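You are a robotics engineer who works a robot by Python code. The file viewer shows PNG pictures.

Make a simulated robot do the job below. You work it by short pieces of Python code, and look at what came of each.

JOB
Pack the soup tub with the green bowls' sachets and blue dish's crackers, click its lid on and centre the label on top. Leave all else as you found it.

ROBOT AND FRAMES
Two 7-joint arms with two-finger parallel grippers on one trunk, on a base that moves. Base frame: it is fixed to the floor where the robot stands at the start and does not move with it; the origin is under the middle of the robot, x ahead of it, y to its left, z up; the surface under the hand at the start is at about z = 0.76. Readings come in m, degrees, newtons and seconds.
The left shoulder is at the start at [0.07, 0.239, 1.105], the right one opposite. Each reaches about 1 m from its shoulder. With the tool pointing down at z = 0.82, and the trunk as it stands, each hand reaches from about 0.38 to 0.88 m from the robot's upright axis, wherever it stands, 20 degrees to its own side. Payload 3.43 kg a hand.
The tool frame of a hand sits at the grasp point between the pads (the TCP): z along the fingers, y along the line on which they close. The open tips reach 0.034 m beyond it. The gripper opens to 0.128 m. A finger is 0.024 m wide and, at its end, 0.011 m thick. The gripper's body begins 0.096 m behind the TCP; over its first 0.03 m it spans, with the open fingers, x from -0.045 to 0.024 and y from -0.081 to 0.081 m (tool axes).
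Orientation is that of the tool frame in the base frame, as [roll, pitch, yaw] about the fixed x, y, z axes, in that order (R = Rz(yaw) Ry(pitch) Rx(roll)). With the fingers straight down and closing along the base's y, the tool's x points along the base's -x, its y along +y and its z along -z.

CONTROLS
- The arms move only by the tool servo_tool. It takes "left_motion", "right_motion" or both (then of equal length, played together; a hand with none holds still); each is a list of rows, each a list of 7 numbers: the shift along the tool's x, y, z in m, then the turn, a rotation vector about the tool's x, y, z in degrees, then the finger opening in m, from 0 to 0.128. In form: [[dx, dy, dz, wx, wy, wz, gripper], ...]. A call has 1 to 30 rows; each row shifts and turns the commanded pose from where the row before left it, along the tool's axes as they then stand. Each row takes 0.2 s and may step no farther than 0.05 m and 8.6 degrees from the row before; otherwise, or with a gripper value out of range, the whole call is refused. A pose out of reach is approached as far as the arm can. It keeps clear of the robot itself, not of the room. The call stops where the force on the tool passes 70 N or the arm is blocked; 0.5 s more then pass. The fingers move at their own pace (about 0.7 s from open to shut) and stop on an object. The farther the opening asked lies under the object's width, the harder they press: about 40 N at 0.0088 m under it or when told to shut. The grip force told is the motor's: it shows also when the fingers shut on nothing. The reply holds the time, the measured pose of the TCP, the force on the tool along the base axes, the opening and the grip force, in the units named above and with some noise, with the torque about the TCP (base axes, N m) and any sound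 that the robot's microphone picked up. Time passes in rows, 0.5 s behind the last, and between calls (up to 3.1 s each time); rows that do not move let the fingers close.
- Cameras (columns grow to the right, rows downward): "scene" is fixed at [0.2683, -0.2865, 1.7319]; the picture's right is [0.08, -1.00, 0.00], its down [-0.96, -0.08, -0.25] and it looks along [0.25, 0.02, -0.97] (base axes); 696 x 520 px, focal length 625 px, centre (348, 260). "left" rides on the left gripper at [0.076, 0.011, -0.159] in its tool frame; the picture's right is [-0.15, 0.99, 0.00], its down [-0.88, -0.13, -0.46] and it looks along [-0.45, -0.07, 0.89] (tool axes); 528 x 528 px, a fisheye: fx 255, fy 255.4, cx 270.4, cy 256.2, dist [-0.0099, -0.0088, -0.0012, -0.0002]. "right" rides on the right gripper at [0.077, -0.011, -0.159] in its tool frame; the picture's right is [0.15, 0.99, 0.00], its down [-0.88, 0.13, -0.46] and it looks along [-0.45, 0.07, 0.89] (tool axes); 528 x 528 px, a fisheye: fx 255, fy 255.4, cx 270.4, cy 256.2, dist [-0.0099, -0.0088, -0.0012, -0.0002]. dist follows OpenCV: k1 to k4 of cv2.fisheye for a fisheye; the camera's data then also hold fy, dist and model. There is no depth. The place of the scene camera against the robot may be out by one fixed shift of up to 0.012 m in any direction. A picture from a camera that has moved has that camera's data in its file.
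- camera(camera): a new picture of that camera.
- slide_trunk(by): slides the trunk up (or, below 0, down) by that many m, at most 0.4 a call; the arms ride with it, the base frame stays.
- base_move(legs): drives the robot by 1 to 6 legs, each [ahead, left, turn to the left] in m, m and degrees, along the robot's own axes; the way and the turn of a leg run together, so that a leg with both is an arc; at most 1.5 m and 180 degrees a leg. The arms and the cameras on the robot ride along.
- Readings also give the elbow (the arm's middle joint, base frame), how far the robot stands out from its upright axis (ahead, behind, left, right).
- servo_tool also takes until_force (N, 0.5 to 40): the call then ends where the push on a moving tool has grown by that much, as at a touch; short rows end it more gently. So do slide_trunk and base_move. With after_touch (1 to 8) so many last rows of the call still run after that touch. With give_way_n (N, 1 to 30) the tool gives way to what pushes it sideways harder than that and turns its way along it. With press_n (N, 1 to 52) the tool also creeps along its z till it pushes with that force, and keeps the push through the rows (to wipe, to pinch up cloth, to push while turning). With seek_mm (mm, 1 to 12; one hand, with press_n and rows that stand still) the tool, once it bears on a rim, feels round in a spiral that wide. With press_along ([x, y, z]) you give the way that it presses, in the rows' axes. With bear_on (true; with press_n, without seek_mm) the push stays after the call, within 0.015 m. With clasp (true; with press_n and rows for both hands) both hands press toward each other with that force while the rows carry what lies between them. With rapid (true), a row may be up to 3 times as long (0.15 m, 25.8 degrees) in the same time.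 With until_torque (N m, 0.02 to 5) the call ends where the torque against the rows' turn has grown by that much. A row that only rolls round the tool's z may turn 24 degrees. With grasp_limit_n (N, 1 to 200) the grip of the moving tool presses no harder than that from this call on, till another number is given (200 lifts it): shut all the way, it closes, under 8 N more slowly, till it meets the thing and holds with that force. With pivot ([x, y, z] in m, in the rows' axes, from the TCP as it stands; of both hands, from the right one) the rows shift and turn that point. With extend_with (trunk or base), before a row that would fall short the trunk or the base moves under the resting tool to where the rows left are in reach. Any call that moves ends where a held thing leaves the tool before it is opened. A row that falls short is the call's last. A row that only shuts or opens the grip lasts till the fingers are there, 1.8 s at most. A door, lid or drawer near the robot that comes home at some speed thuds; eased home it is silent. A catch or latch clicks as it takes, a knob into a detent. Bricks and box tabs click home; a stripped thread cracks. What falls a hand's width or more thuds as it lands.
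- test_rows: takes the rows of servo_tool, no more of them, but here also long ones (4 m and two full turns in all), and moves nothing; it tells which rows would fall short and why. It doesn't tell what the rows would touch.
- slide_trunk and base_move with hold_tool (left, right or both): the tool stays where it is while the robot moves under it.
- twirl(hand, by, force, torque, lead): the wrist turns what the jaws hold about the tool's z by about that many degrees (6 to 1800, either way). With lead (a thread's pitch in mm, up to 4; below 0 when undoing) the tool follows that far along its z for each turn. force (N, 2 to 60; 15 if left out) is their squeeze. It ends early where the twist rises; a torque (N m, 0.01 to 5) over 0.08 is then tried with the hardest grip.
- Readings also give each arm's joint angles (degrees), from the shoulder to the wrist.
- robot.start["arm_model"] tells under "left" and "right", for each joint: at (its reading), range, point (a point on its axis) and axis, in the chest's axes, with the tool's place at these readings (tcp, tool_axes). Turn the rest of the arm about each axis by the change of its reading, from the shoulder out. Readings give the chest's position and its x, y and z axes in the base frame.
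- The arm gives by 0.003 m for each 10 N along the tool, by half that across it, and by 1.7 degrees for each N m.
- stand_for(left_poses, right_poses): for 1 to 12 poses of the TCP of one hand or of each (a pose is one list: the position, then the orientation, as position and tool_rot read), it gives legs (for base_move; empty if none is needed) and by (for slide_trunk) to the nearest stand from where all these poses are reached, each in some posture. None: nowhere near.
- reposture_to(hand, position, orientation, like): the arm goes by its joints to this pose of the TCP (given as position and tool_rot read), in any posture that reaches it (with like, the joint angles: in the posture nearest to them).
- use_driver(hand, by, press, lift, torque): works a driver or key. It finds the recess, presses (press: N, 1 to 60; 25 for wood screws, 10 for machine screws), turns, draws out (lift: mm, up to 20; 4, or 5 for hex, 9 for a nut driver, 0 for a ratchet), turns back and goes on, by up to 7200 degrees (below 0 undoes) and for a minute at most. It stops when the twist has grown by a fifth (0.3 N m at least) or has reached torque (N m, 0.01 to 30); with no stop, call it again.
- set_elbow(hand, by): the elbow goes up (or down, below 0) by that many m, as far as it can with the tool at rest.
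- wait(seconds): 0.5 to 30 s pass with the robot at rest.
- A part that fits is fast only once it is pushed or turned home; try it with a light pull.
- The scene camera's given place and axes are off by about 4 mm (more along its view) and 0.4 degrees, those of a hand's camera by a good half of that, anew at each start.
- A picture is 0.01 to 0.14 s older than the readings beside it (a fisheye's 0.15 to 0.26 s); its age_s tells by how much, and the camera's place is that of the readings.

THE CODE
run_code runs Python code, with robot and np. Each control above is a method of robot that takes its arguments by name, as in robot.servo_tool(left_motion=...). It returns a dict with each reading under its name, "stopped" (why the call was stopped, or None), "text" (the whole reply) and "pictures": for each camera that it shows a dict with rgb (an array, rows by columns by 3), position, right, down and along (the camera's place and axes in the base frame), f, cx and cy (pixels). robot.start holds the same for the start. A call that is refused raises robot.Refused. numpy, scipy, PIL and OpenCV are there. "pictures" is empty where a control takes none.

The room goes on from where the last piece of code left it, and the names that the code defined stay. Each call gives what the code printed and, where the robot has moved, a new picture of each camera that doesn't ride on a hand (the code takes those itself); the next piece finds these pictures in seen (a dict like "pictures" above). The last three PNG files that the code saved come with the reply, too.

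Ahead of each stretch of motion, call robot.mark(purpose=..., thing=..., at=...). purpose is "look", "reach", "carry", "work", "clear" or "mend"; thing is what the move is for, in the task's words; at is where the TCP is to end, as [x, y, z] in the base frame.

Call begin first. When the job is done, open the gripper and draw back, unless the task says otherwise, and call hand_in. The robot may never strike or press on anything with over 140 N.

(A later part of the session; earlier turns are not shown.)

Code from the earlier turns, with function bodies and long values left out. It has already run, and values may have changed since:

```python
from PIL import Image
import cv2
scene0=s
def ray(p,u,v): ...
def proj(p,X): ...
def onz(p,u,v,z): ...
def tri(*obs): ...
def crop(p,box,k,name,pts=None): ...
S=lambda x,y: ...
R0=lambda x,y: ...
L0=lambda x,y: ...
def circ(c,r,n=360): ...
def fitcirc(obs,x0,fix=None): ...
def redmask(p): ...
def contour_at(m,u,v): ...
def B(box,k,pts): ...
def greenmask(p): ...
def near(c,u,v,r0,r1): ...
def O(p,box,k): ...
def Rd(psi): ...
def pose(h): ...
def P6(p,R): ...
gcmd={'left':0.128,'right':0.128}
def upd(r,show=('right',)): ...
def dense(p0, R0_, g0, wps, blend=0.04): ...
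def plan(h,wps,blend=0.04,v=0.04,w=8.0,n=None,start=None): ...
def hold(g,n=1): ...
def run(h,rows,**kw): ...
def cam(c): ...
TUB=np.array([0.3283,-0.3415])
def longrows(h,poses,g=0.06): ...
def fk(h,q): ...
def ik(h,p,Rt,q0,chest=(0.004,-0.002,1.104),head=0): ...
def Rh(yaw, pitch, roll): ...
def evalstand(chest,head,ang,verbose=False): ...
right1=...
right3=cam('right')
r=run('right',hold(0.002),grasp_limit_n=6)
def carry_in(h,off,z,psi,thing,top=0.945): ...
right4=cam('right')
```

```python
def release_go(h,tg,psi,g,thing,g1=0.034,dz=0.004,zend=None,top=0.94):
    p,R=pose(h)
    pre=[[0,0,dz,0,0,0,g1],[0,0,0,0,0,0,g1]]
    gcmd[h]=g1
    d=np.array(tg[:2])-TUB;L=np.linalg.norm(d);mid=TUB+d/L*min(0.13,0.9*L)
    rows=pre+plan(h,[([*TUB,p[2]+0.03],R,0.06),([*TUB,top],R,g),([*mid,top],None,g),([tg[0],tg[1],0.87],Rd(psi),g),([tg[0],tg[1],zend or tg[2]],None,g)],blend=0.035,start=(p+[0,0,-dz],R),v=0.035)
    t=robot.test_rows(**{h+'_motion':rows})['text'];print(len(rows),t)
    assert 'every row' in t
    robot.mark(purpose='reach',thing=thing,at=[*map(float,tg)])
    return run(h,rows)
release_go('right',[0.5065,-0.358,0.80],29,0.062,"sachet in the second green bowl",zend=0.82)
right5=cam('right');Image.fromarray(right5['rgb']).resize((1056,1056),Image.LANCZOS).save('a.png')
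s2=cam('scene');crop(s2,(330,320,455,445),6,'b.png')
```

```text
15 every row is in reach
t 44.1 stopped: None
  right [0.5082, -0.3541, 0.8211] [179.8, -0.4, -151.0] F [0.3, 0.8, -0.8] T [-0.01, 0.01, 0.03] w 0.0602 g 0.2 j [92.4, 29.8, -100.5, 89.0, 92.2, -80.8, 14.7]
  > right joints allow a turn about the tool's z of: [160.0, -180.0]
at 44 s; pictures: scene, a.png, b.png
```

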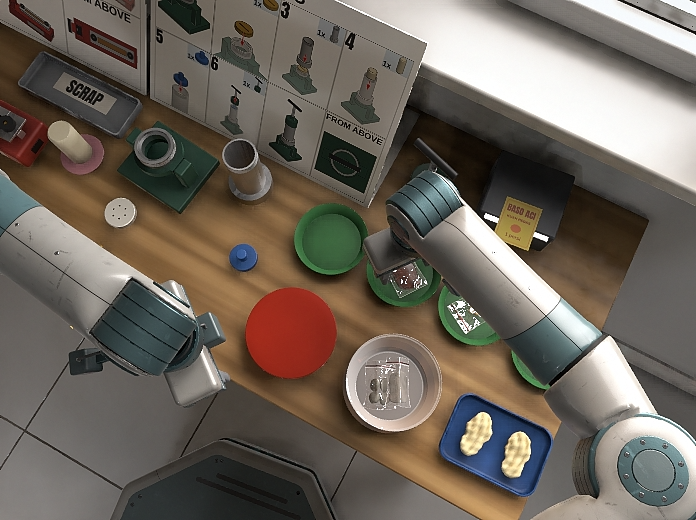

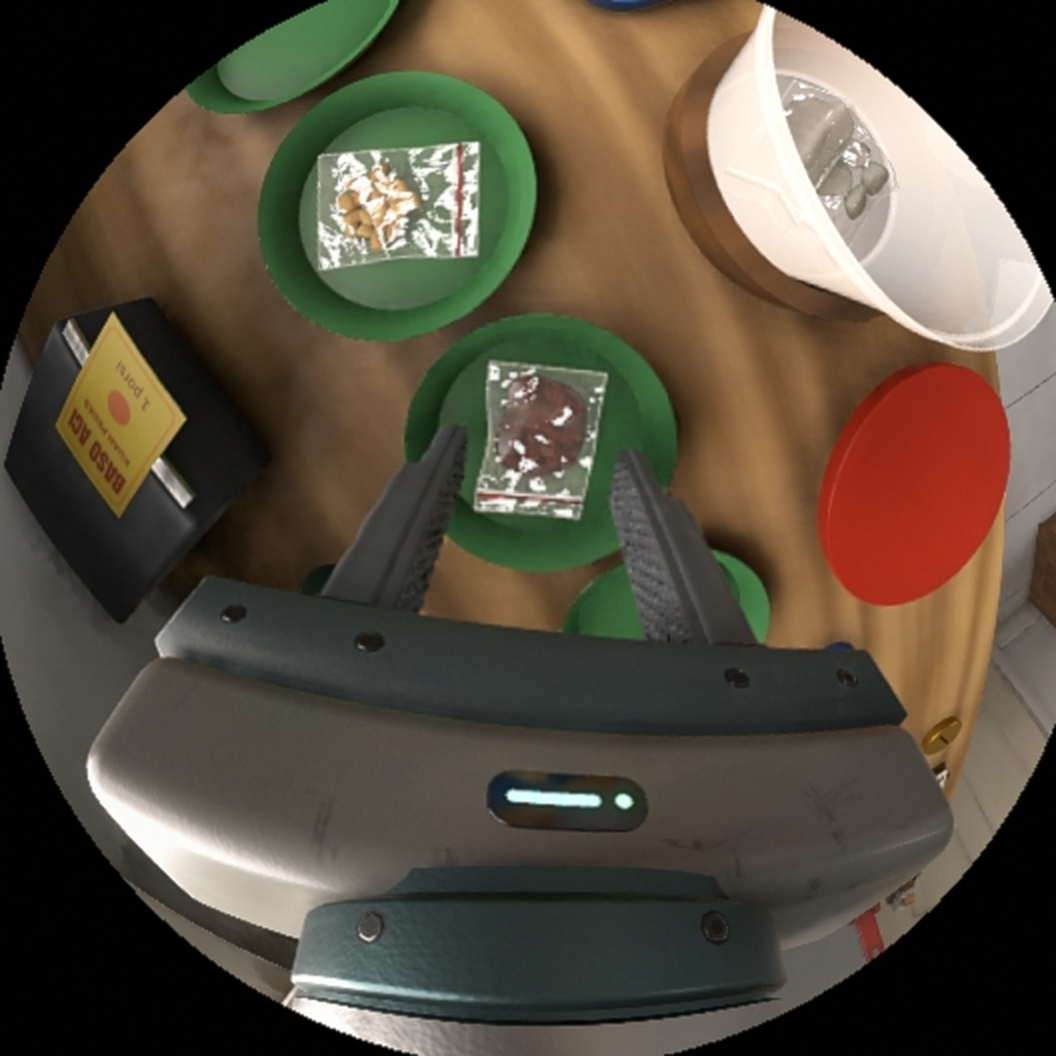

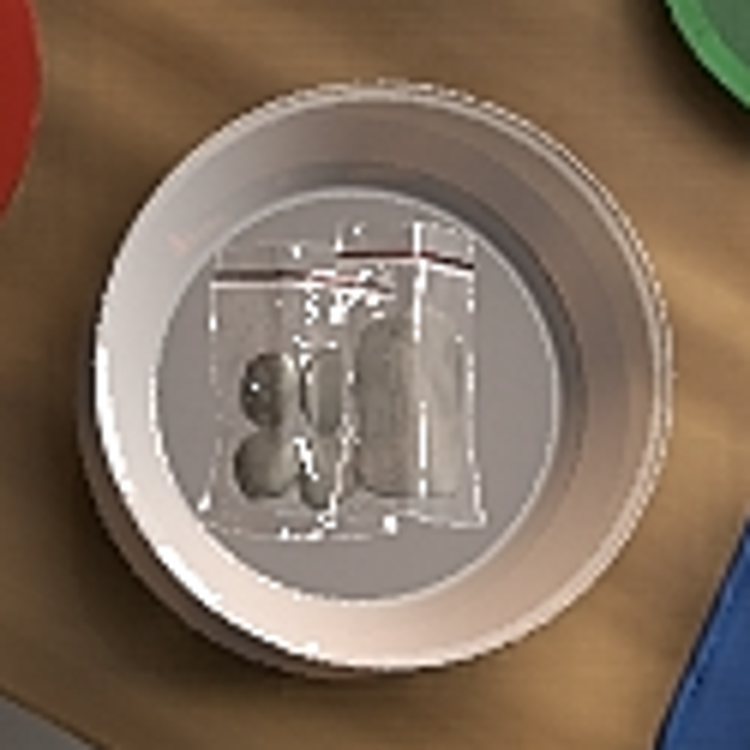

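```python
TUB=np.array([0.329,-0.3438])
def pinch(h,xy,z=0.800,g=0.062):
    rows=plan(h,[([*xy,z],None,g)],v=0.014)+hold(g)+hold(0.002)
    return run(h,rows,grasp_limit_n=6)
r=pinch('right',[0.5075,-0.357])
right6=cam('right');crop(right6,(170,140,370,340),4,'b.png')
if r['right_grip_force']>2 and r['right_gripper_width']>0.0022:
    carry_in('right',[0.0,0.003],0.834,-12,'sachet to the soup tub')
right7=cam('right');Image.fromarray(right7['rgb']).resize((1056,1056),Image.LANCZOS).save('a.png')
```

```text
t 49.1 stopped: None
  right [0.5061, -0.3573, 0.799] [-179.9, -0.4, -151.1] F [-0.2, -0.4, -0.3] T [0.04, 0.01, 0.04] w 0.0084 g 4.7 j [90.4, 30.0, -100.9, 88.9, 90.2, -79.5, 14.8]
  > left_mean force: [0.04, -0.04, 0.02]
  > right_mean force: [0.03, 0.08, 0.25]
  > right joints allow a turn about the tool's z of: [150.0, -180.0]
12 every row is in reach
t 52.1 stopped: None
  right [0.3297, -0.3412, 0.8314] [-180.0, 0.2, 168.3] F [0.6, 0.5, 0.7] T [-0.01, 0.02, -0.01] w 0.0084 g 4.6 j [96.6, 43.9, -104.3, 125.8, 87.7, -79.3, 78.1]
  > right joints allow a turn about the tool's z of: [90.0, -250.0]
at 52 s; pictures: scene, b.png, a.png
```

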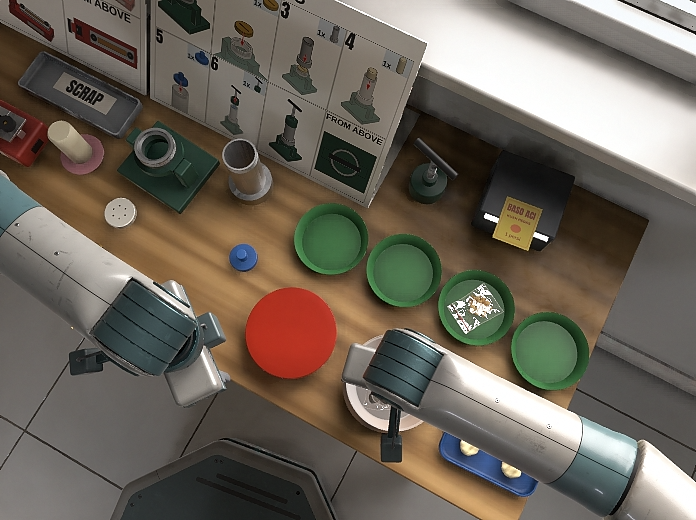

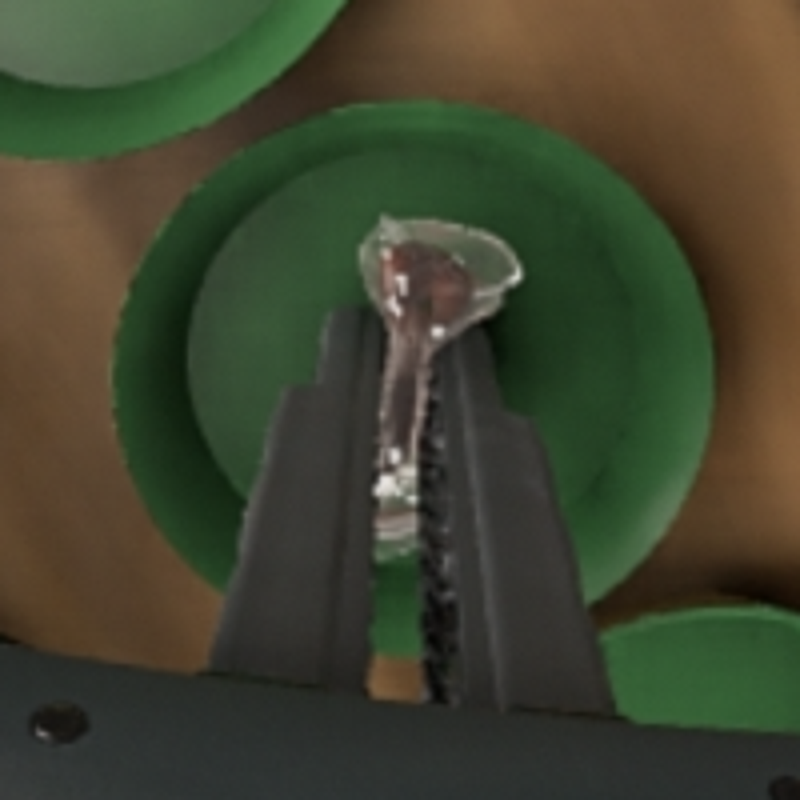

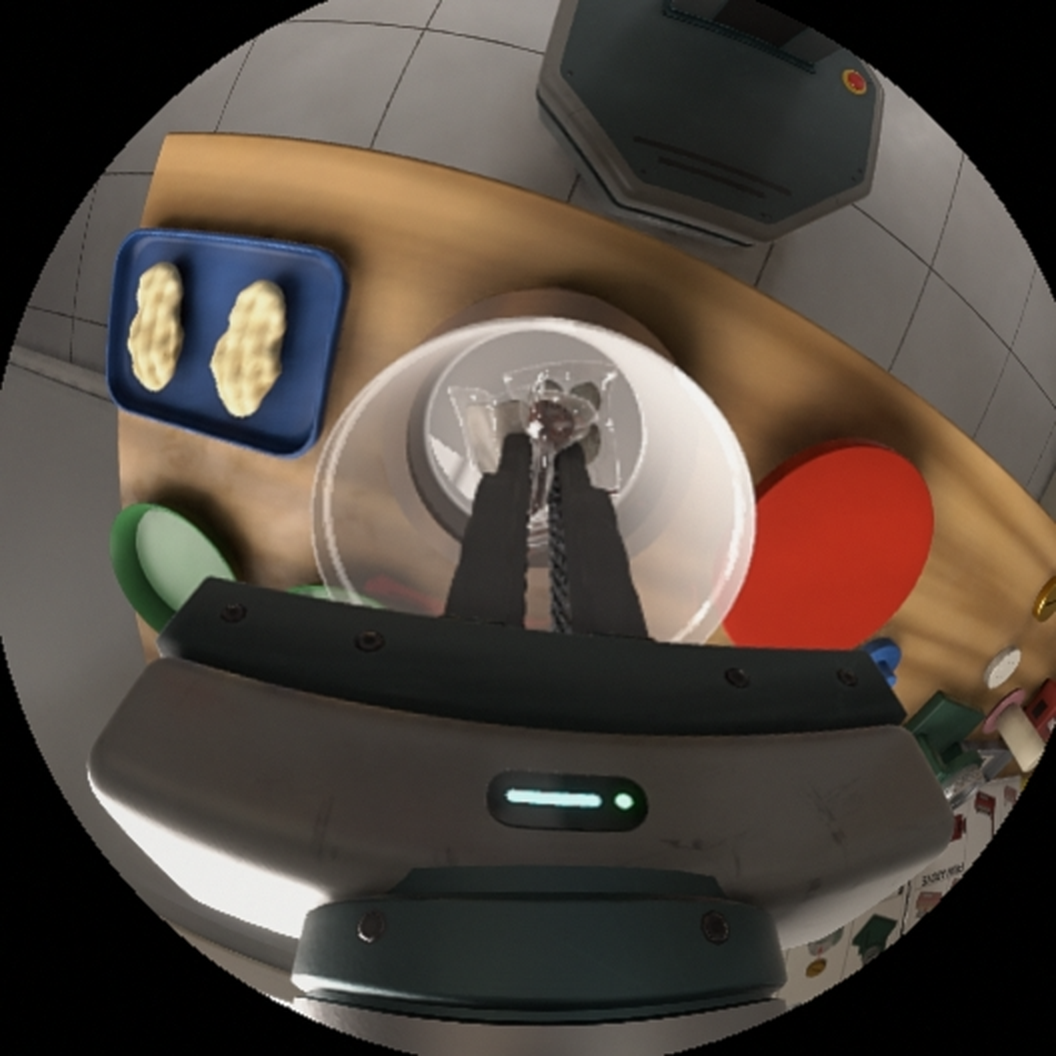

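```python
release_go('right',[0.4585,-0.4715,0.80],-54,0.064,"sachet in the third green bowl",g1=0.05,dz=0.002,zend=0.822)
right8=cam('right');Image.fromarray(right8['rgb']).resize((1056,1056),Image.LANCZOS).save('a.png')
s2=cam('scene');crop(s2,(330,320,455,445),6,'b.png')
```

```text
15 every row is in reach
t 55.5 stopped: None
  right [0.4581, -0.4714, 0.8203] [180.0, -0.2, 126.2] F [-0.5, -0.3, -0.1] T [0.0, 0.04, -0.02] w 0.0632 g 0.0 j [95.5, 43.8, -105.5, 94.0, 93.2, -77.9, 88.0]
  > right joints allow a turn about the tool's z of: [80.0, -260.0]
at 55 s; pictures: scene, a.png, b.png
```

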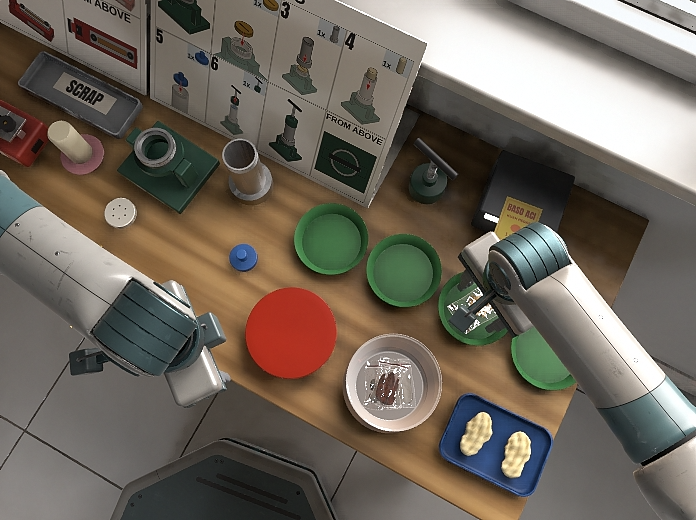

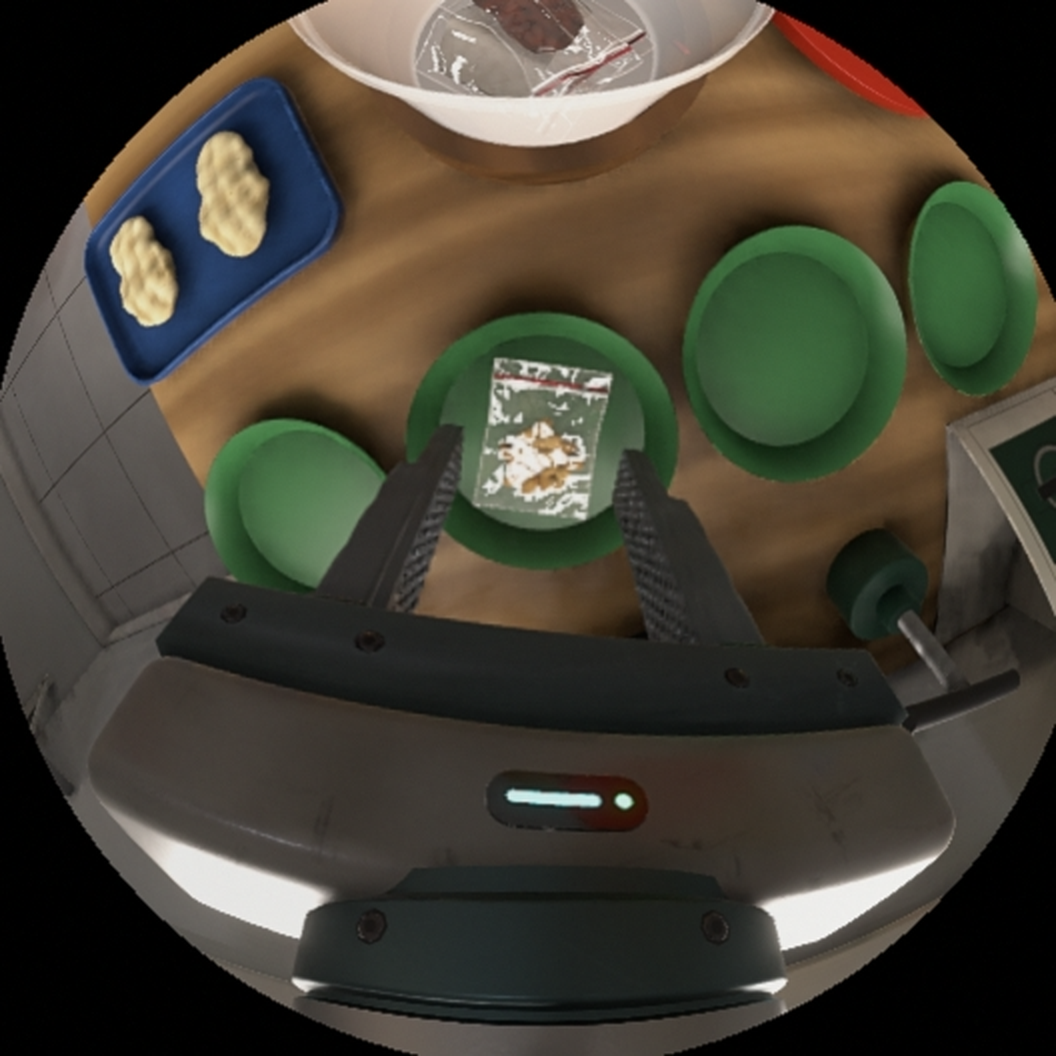

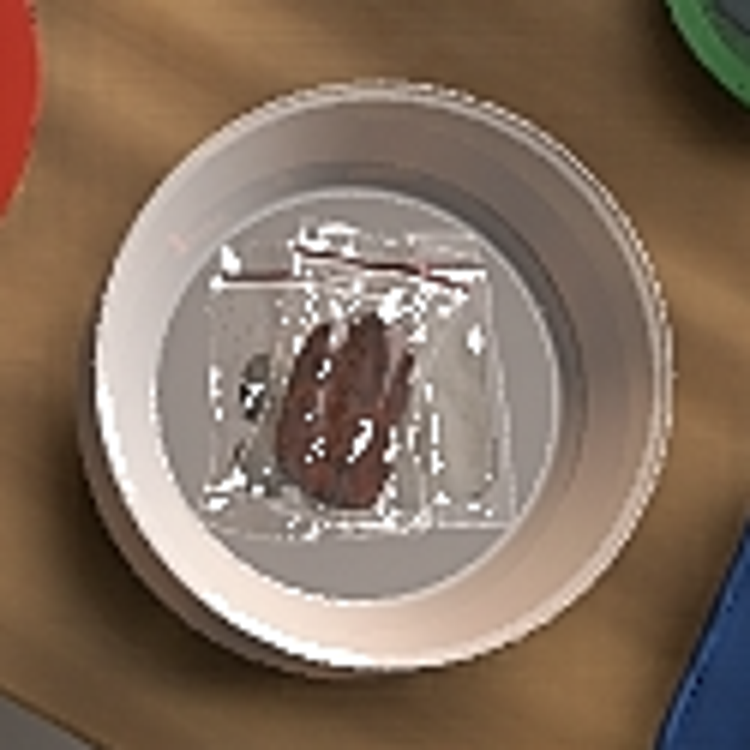

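```python
print('red zip end',tri(O(s2,(330,320),6)(483,275),O(right8,(0,0),2)(535,96)),tri(O(s2,(330,320),6)(298,250),O(right8,(0,0),2)(645,35)))
r=pinch('right',[0.4585,-0.4712],z=0.7998,g=0.064)
right9=cam('right');crop(right9,(170,140,370,340),4,'b.png')
if r['right_grip_force']>2 and r['right_gripper_width']>0.0022:
    carry_in('right',[0.0,0.0],0.839,-35,'sachet to the soup tub')
right10=cam('right');Image.fromarray(right10['rgb']).resize((1056,1056),Image.LANCZOS).save('a.png')
def crmask(p):
    a=p['rgb'].astype(float)
    return ((a[...,0]>a[...,2]*1.05)&(a[...,0]>110)).astype(np.uint8)
def blob(m,u,v):
    n,lab=cv2.connectedComponents(m);ys,xs=np.nonzero(lab==lab[int(v),int(u)]);return xs,ys
CR=[]
for c0 in ([.27,-.4754,.775],[.2456,-.534,.775]):
    obs=[]
    for p in (scene0,right0,right1,right4,right7,right8):
        u,v=proj(p,c0)[0];xs,ys=blob(crmask(p),u,v);obs.append((p,xs.mean(),ys.mean()))
        P=np.array([onz(p,x,y,.773)[:2] for x,y in zip(xs,ys)]);c=P.mean(0);w,V=np.linalg.eigh(np.cov(P.T));ax=V[:,1]*np.sign(V[0,1])
        print(len(xs),c,round(np.degrees(np.arctan2(ax[1],ax[0])),1),np.ptp(P@ax).round(4),np.ptp(P@V[:,0]).round(4))
    X,e=tri(*obs);print(X,e);CR.append(X)
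```

```text
red zip end (array([ 0.3579, -0.3708,  0.805 ]), [array([ 0., -0.]), array([-0.,  0.])]) (array([ 0.3622, -0.3242,  0.8046]), [array([-0.6, -1.3]), array([-2.9, -0.8])])
t 60.8 stopped: None
  right [0.4564, -0.4707, 0.8016] [-179.8, -0.1, 125.9] F [-0.5, -0.8, -0.8] T [-0.01, 0.0, -0.01] w 0.002 g 36.6 j [93.6, 43.6, -105.5, 93.8, 91.6, -76.9, 88.7]
  > left_mean force: [0.1, -0.05, 0.08]
  > right_mean force: [0.05, 0.02, -0.03]
  > right joints allow a turn about the tool's z of: [80.0, -260.0]
924 [ 0.2691 -0.4765] -28.0 0.0684 0.0387
616 [ 0.2693 -0.4744] -27.7 0.0687 0.039
915 [ 0.2689 -0.4746] -28.3 0.0692 0.0389
2212 [ 0.2706 -0.4761] -28.5 0.0691 0.0401
1676 [ 0.2696 -0.4743] -29.1 0.0686 0.0402
1662 [ 0.2706 -0.4753] -27.7 0.068 0.04
[ 0.2698 -0.4752  0.7726] [array([-0.9, -0.6]), array([-0.5,  0. ]), array([-0.4, -0.2]), array([ 0.6, -0.8]), array([-1. ,  0.5]), array([-0.7, -0.8])]
954 [ 0.2444 -0.5353] -16.9 0.0675 0.0375
660 [ 0.2447 -0.533 ] -15.0 0.066 0.0378
1033 [ 0.2445 -0.5333] -14.3 0.0645 0.0365
1650 [ 0.2464 -0.536 ] -19.7 0.069 0.0413
1236 [ 0.2455 -0.5344] -20.6 0.0686 0.0399
1192 [ 0.2459 -0.5344] -17.7 0.0651 0.0399
[ 0.2456 -0.5341  0.7736] [array([-0.7, -0.9]), array([-0.6,  0.1]), array([-0.3, -0.1]), array([ 0.7, -1. ]), array([-0.5,  0.2]), array([-0.8, -0.5])]
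at 61 s; pictures: scene, b.png, a.png
```

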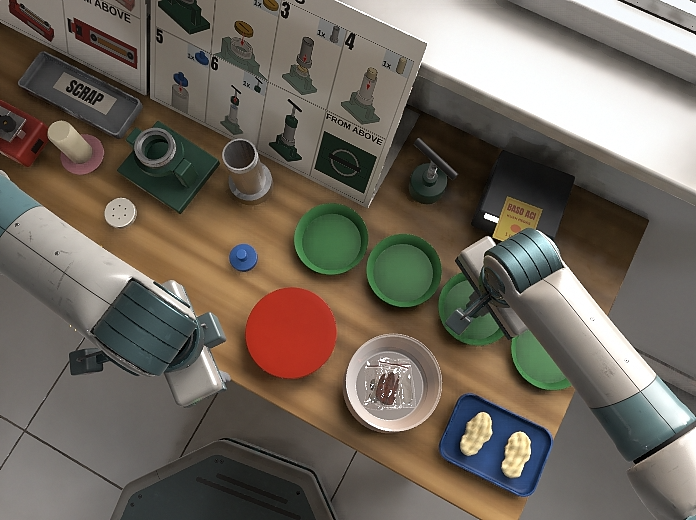

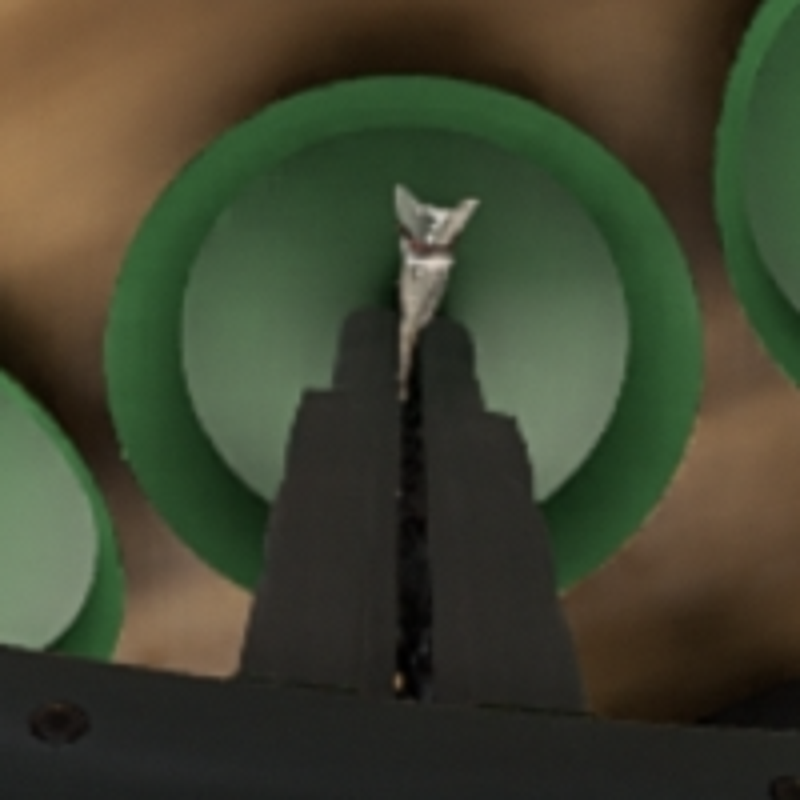

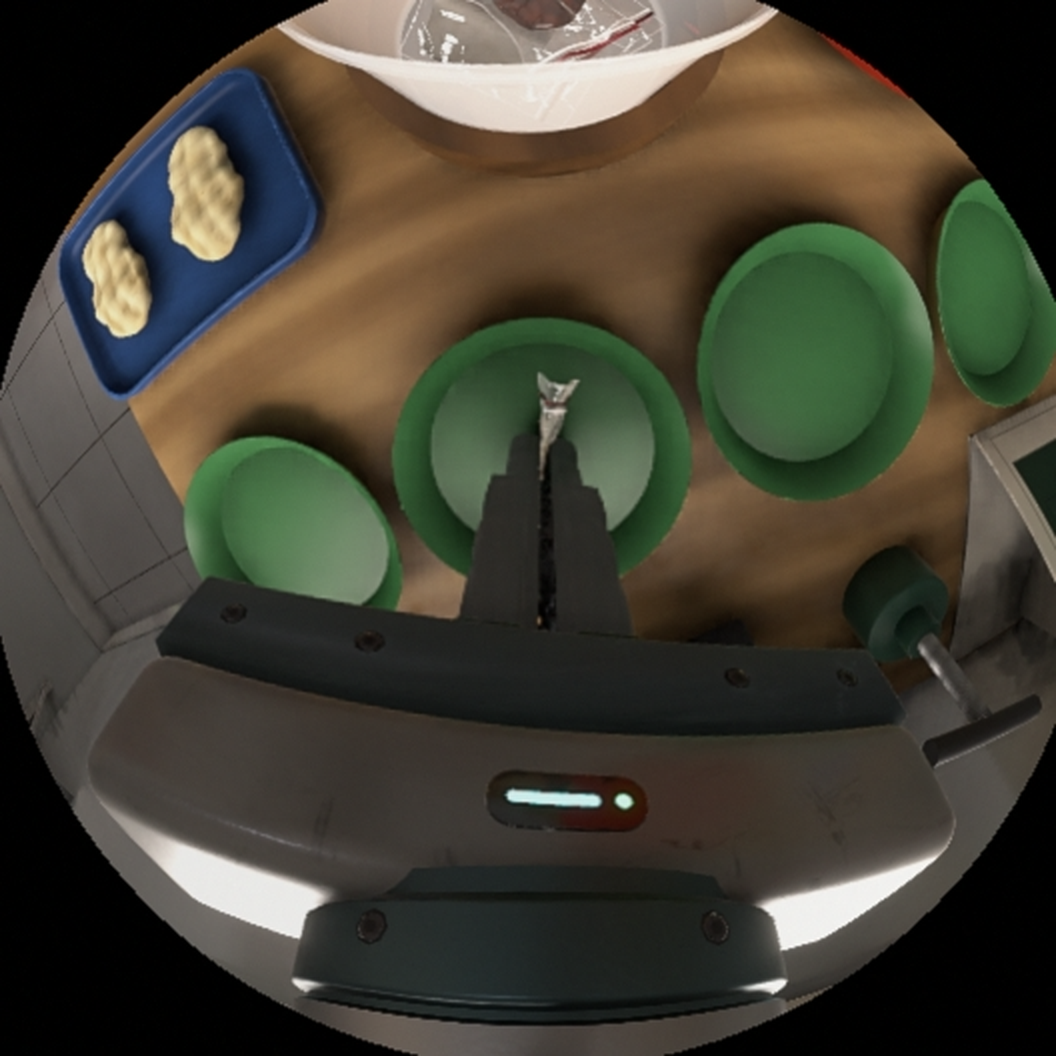

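```python
carry_in('right',[0.0,0.0],0.843,-35,'sachet to the soup tub')
right10=cam('right');Image.fromarray(right10['rgb']).resize((1056,1056),Image.LANCZOS).save('a.png')
```

```text
12 every row is in reach
t 63.7 stopped: None
  right [0.3301, -0.3451, 0.8429] [179.7, 0.1, 145.1] F [0.8, -0.9, 0.2] T [-0.02, 0.0, -0.01] w 0.0028 g 8.8 j [98.5, 44.6, -104.8, 125.8, 89.4, -79.1, 100.3]
  > right joints allow a turn about the tool's z of: [70.0, -270.0]
at 64 s; pictures: scene, a.png
```

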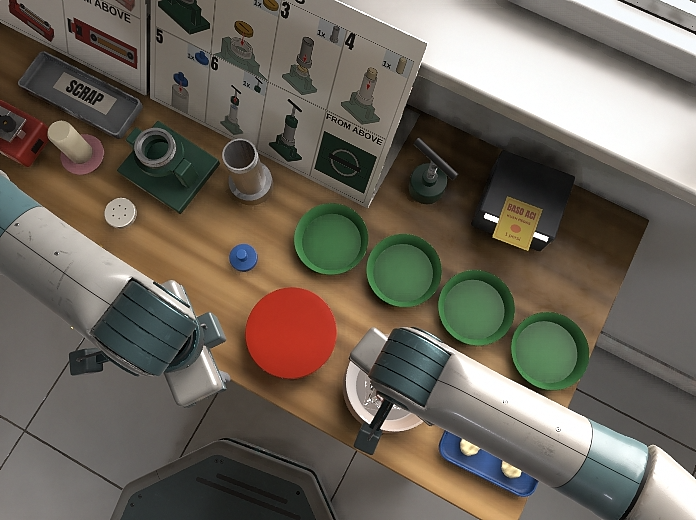

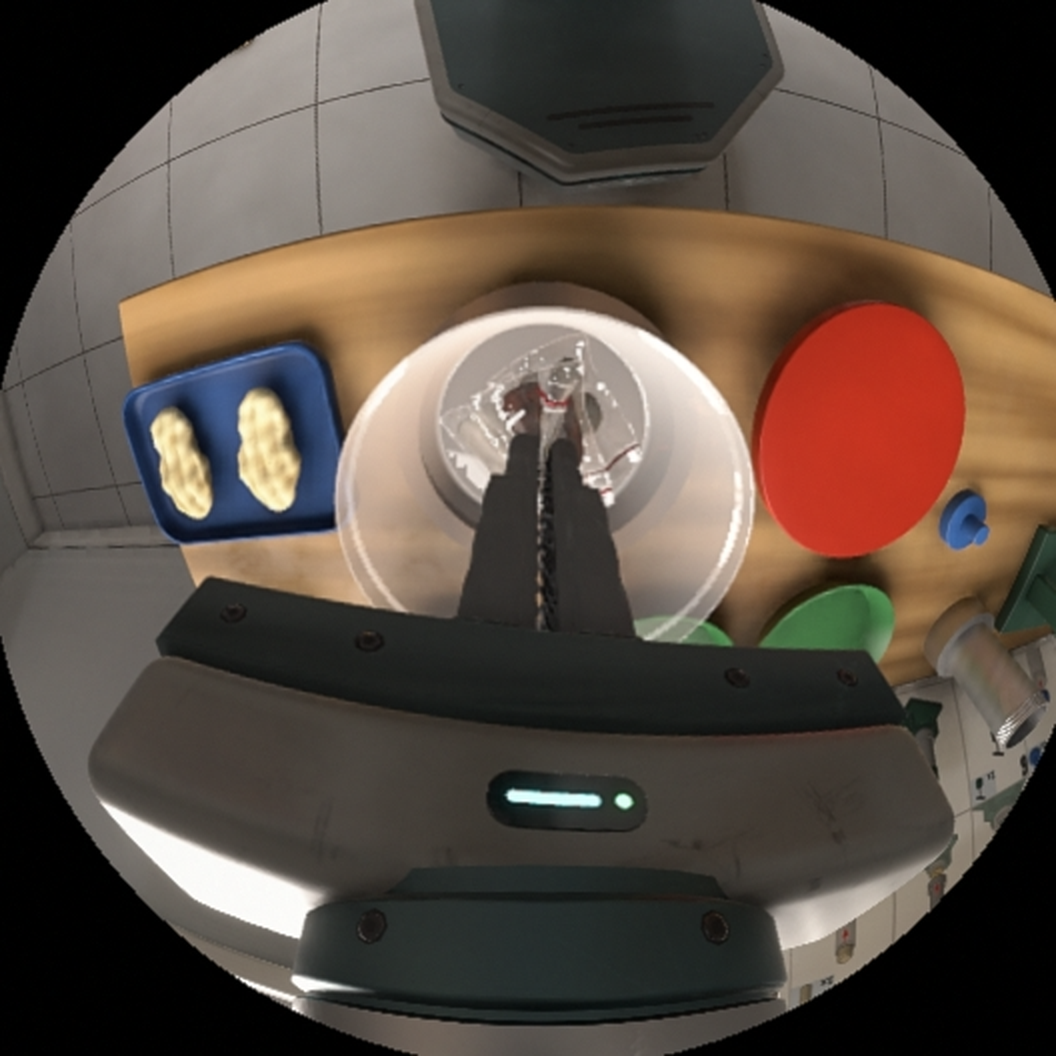

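```python
release_go('right',[0.2697,-0.4748,0.802],-26,0.054,"first cracker in the blue dish",g1=0.052,dz=0.003,zend=0.828)
right11=cam('right');Image.fromarray(right11['rgb']).resize((1056,1056),Image.LANCZOS).save('a.png')
s2=cam('scene');crop(s2,(330,320,455,445),6,'b.png')
def ortho(p,c,z,half=0.06,res=0.00015,psi=0):
    n=int(2*half/res);g=(np.arange(n)-n/2+.5)*res
    a=np.array([np.cos(np.radians(psi)),np.sin(np.radians(psi))]);b=np.array([a[1],-a[0]])
    XY=np.array(c[:2])+(-g[:,None,None])*a+g[None,:,None]*b
    uv=proj(p,np.c_[XY.reshape(-1,2),np.full(n*n,z)]).reshape(n,n,2).astype(np.float32)
    return cv2.remap(p['rgb'],uv[...,0],uv[...,1],cv2.INTER_CUBIC)
def grid(im,step):
    im=im.copy();n=im.shape[0]
    for k in range(-20,21):
        x=int(n/2+k*step)
        if 0<=x<n: im[x,::3]=(0,255,0) if k else (255,0,255);im[::3,x]=(0,255,0) if k else (255,0,255)
    return im
Image.fromarray(grid(ortho(right11,[0.2697,-0.4748],.773,psi=-26),.01/.00015)).save('c.png')
```

```text
14 every row is in reach
t 67.4 stopped: None
  right [0.2701, -0.4754, 0.8297] [-179.8, 0.0, 154.0] F [-0.7, -0.4, -0.2] T [-0.01, -0.03, -0.02] w 0.0537 g 0.0 j [97.9, 65.1, -106.4, 128.0, 86.7, -80.9, 73.5]
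  > right joints allow a turn about the tool's z of: [100.0, -240.0]
at 67 s; pictures: scene, a.png, b.png, c.png
```

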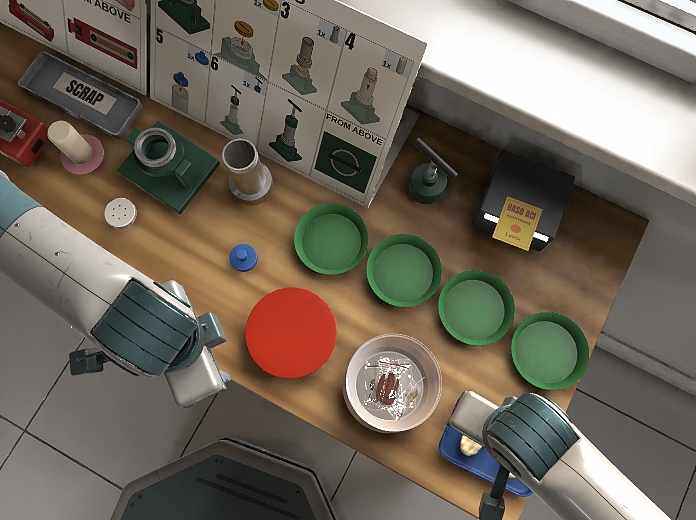

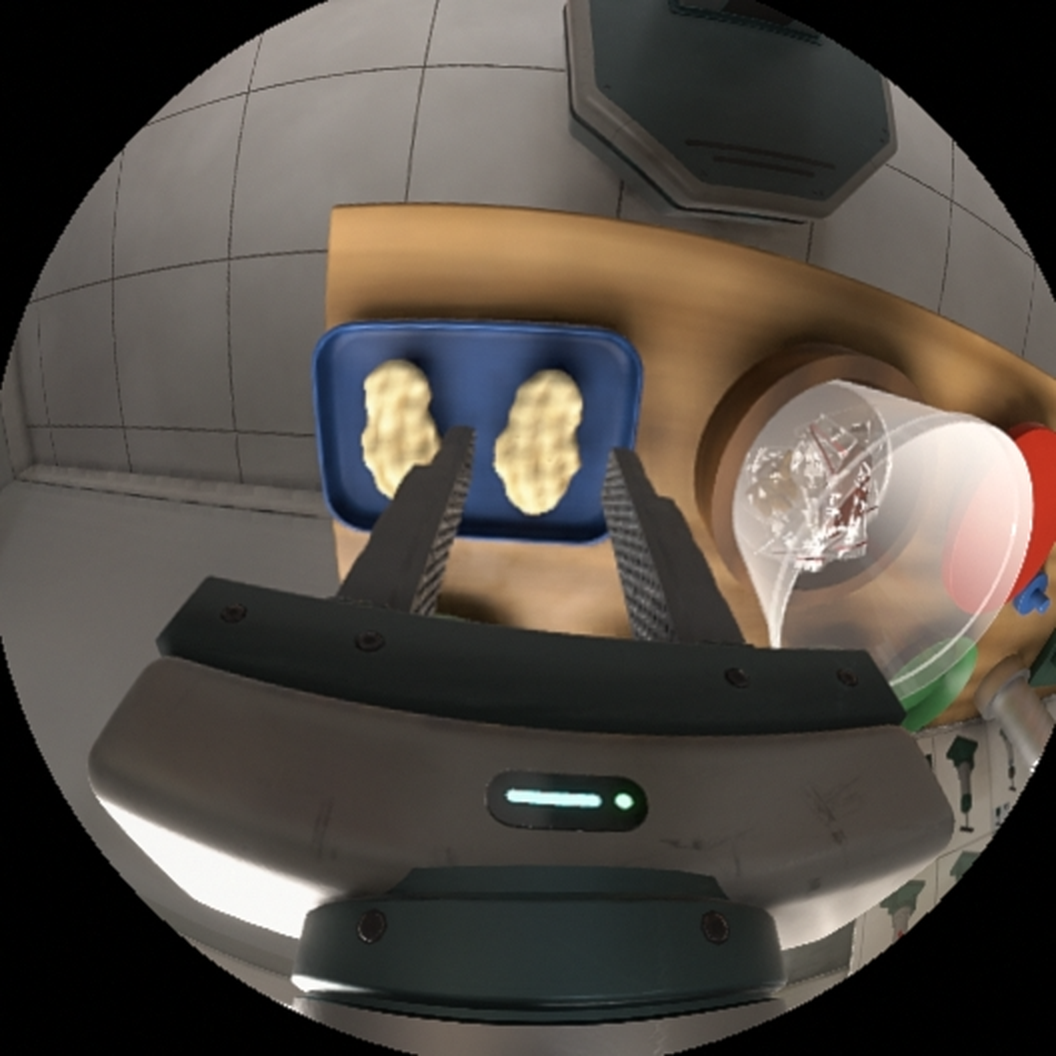

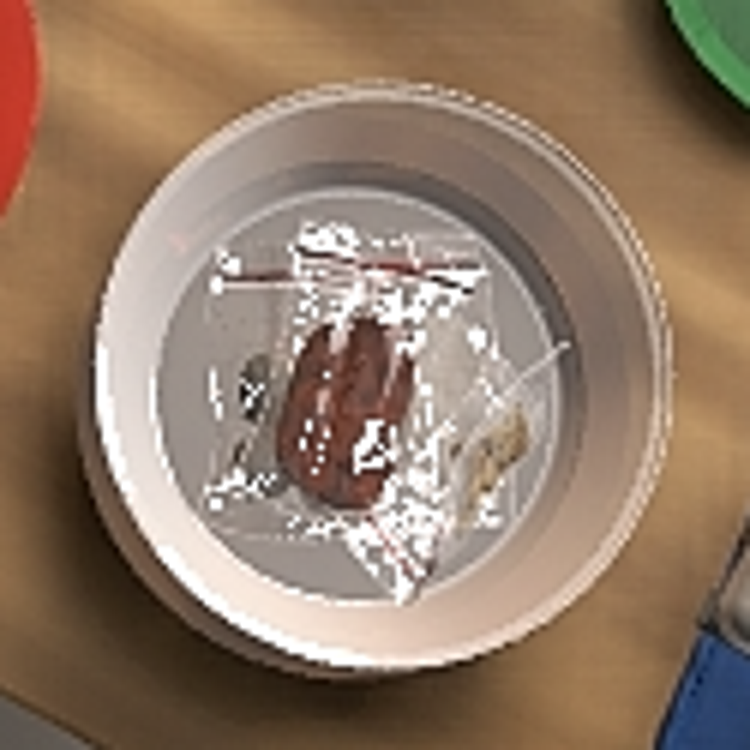

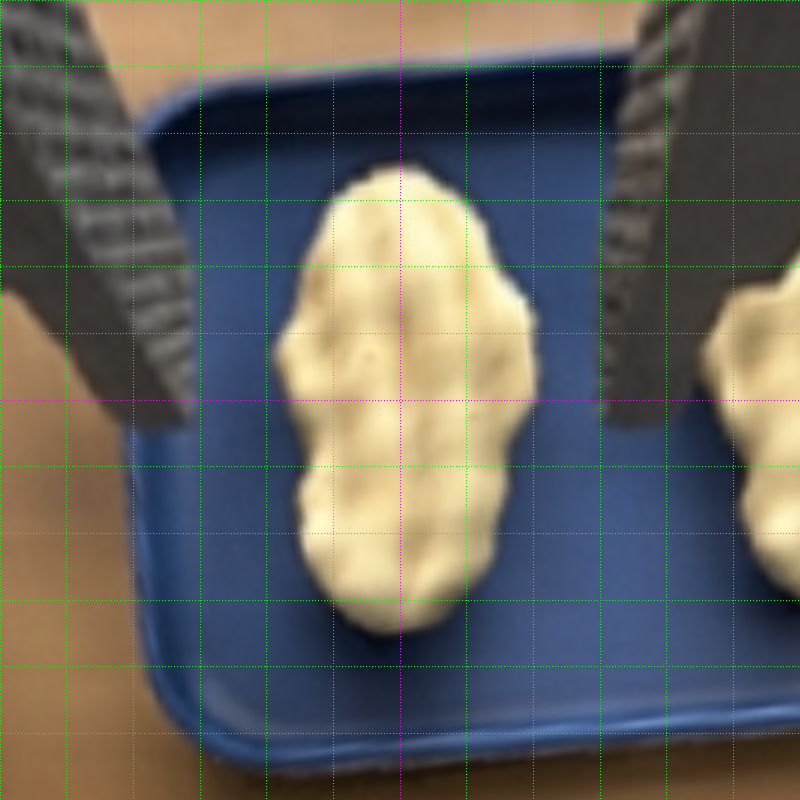

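```python
gcmd['right']=0.049
rows=plan('right',[([0.271,-0.4764,0.802],None,0.049)],v=0.012)+hold(0.049)+hold(0.0)
r=run('right',rows,grasp_limit_n=3)
right12=cam('right');crop(right12,(170,140,370,340),5,'a.png')
```

```text
t 69.8 stopped: None
  right [0.2701, -0.4767, 0.8008] [179.9, -0.1, 154.0] F [-0.1, 0.0, 0.5] T [-0.02, -0.01, 0.02] w 0.0385 g 6.8 j [94.5, 65.0, -107.3, 127.0, 83.3, -78.2, 73.3]
  > left_mean force: [-0.03, -0.11, 0.06]
  > right_mean force: [-0.03, -0.24, -0.05]
  > right joints allow a turn about the tool's z of: [100.0, -240.0]
at 70 s; pictures: scene, a.png
```

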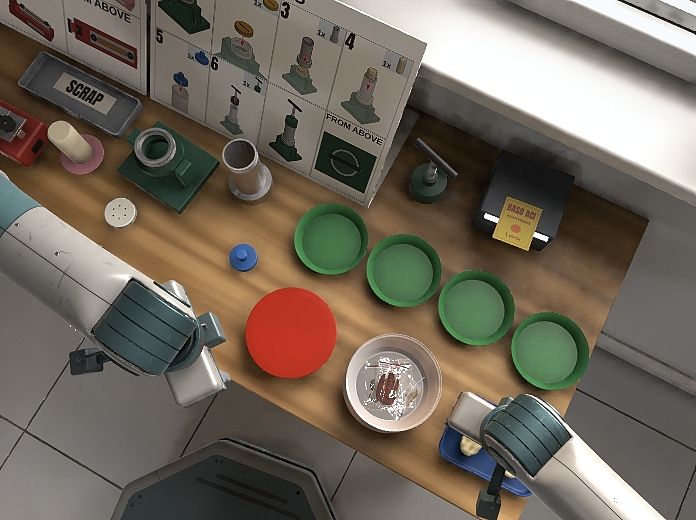

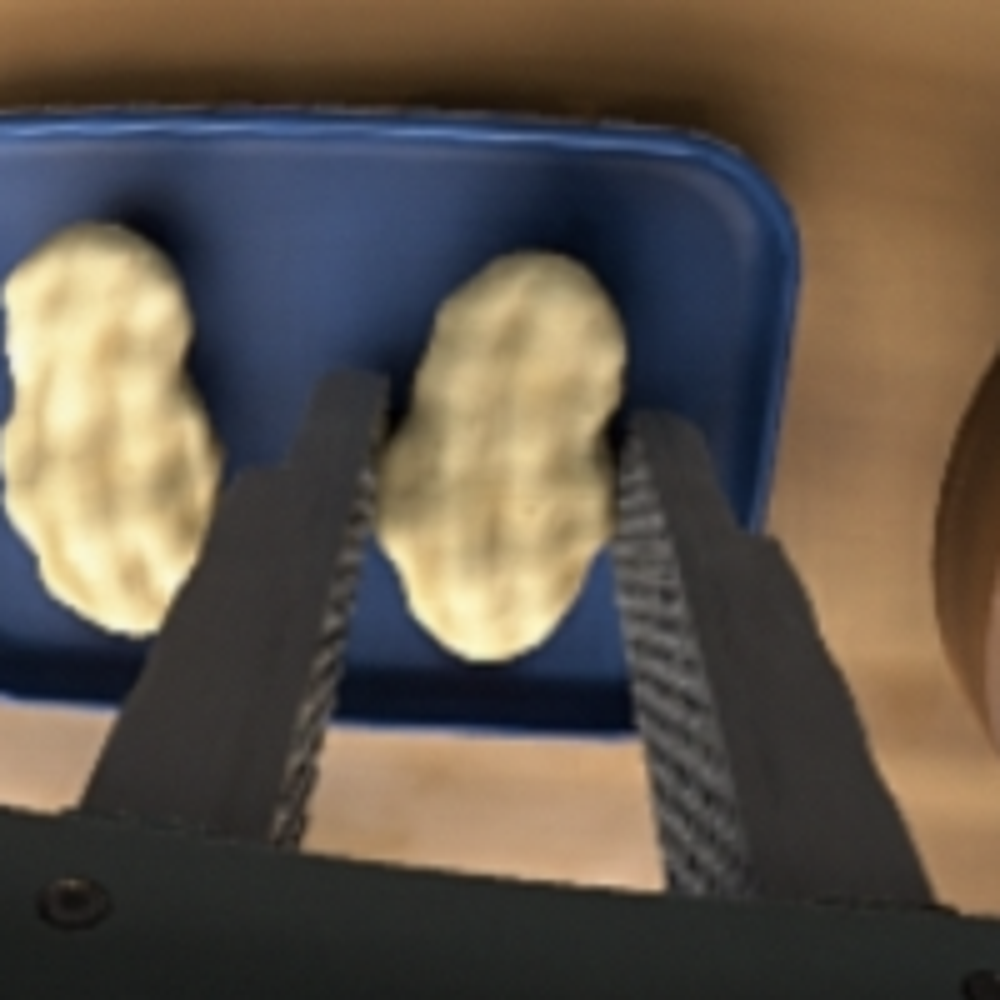

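```python
carry_in('right',[0.003,0.011],0.848,-15,'cracker to the soup tub')
right13=cam('right');crop(right13,(140,130,400,350),5,'a.png')
```

```text
11 every row is in reach
t 72.5 stopped: None
  right [0.3319, -0.3298, 0.8482] [-179.8, 0.2, 164.8] F [-0.2, -0.6, -0.5] T [-0.02, 0.04, 0.0] w 0.0385 g 4.8 j [98.9, 42.4, -104.0, 126.1, 90.2, -79.9, 82.9]
  > right joints allow a turn about the tool's z of: [90.0, -250.0]
at 72 s; pictures: scene, a.png
```

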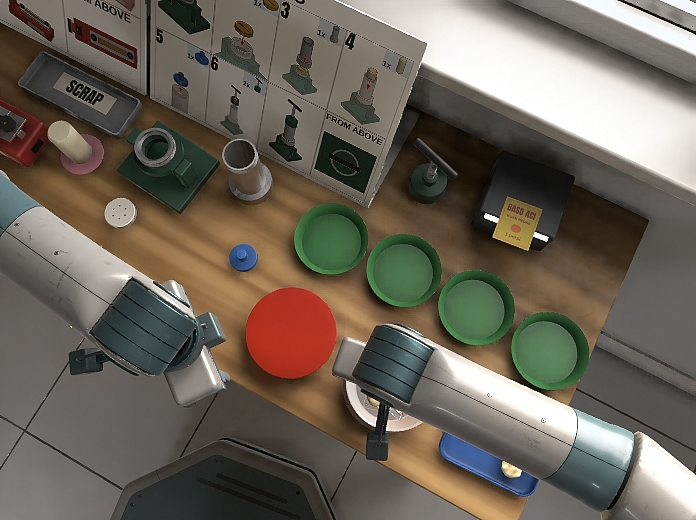

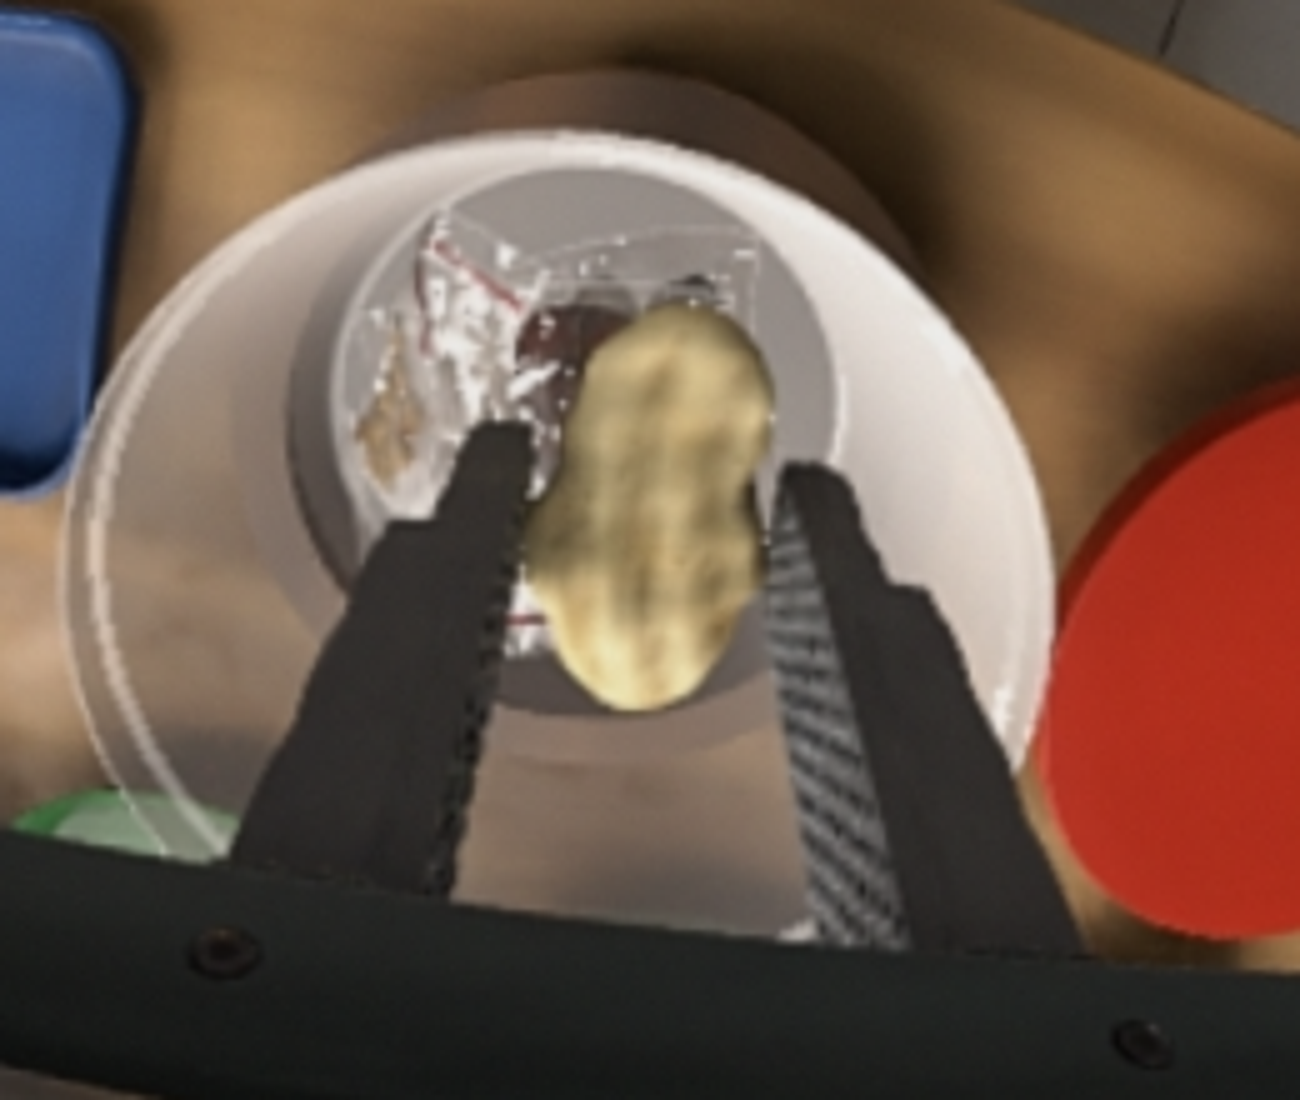

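```python
r=run('right',[[0,-0.0007,0.004,0,0,0,0.0]]*3,until_force=1.5)
p,R=pose('right');g=0.047;gcmd['right']=g
tg=[0.2468,-0.5343,0.802]
rows=hold(g,2)+plan('right',[([p[0],p[1]-.002,p[2]+.035],R,g),([*TUB,.94],R,.05),([.27,-.475,.94],None,.05),([tg[0],tg[1],.87],Rd(-15),.05),([tg[0],tg[1],.826],None,.05)],blend=.035,v=.035)
t=robot.test_rows(right_motion=rows)['text'];print(len(rows),t);assert 'every row' in t
robot.mark(purpose='reach',thing='second cracker in the blue dish',at=tg)
run('right',rows)
right14=cam('right');Image.fromarray(right14['rgb']).resize((1056,1056),Image.LANCZOS).save('a.png')
s2=cam('scene');crop(s2,(330,320,455,445),6,'b.png')
Image.fromarray(grid(ortho(right14,tg,.773,psi=-15),.01/.00015)).save('c.png')
```

```text
t 73.7 stopped: None
  right [0.3323, -0.3313, 0.8368] [-179.8, 0.2, 164.8] F [-0.8, 0.1, 0.9] T [0.01, 0.01, 0.0] w 0.0385 g 4.7 j [97.6, 42.5, -104.6, 125.8, 88.6, -79.3, 82.7]
  > right joints allow a turn about the tool's z of: [90.0, -250.0]
15 every row is in reach
t 78.2 stopped: None
  right [0.2474, -0.5365, 0.8263] [179.8, -0.1, 165.3] F [0.2, 0.4, 0.3] T [-0.02, -0.02, 0.01] w 0.0495 g 0.0 j [98.1, 73.4, -106.5, 125.0, 86.9, -81.4, 51.0]
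  > right joints allow a turn about the tool's z of: [120.0, -220.0]
at 78 s; pictures: scene, a.png, b.png, c.png
```

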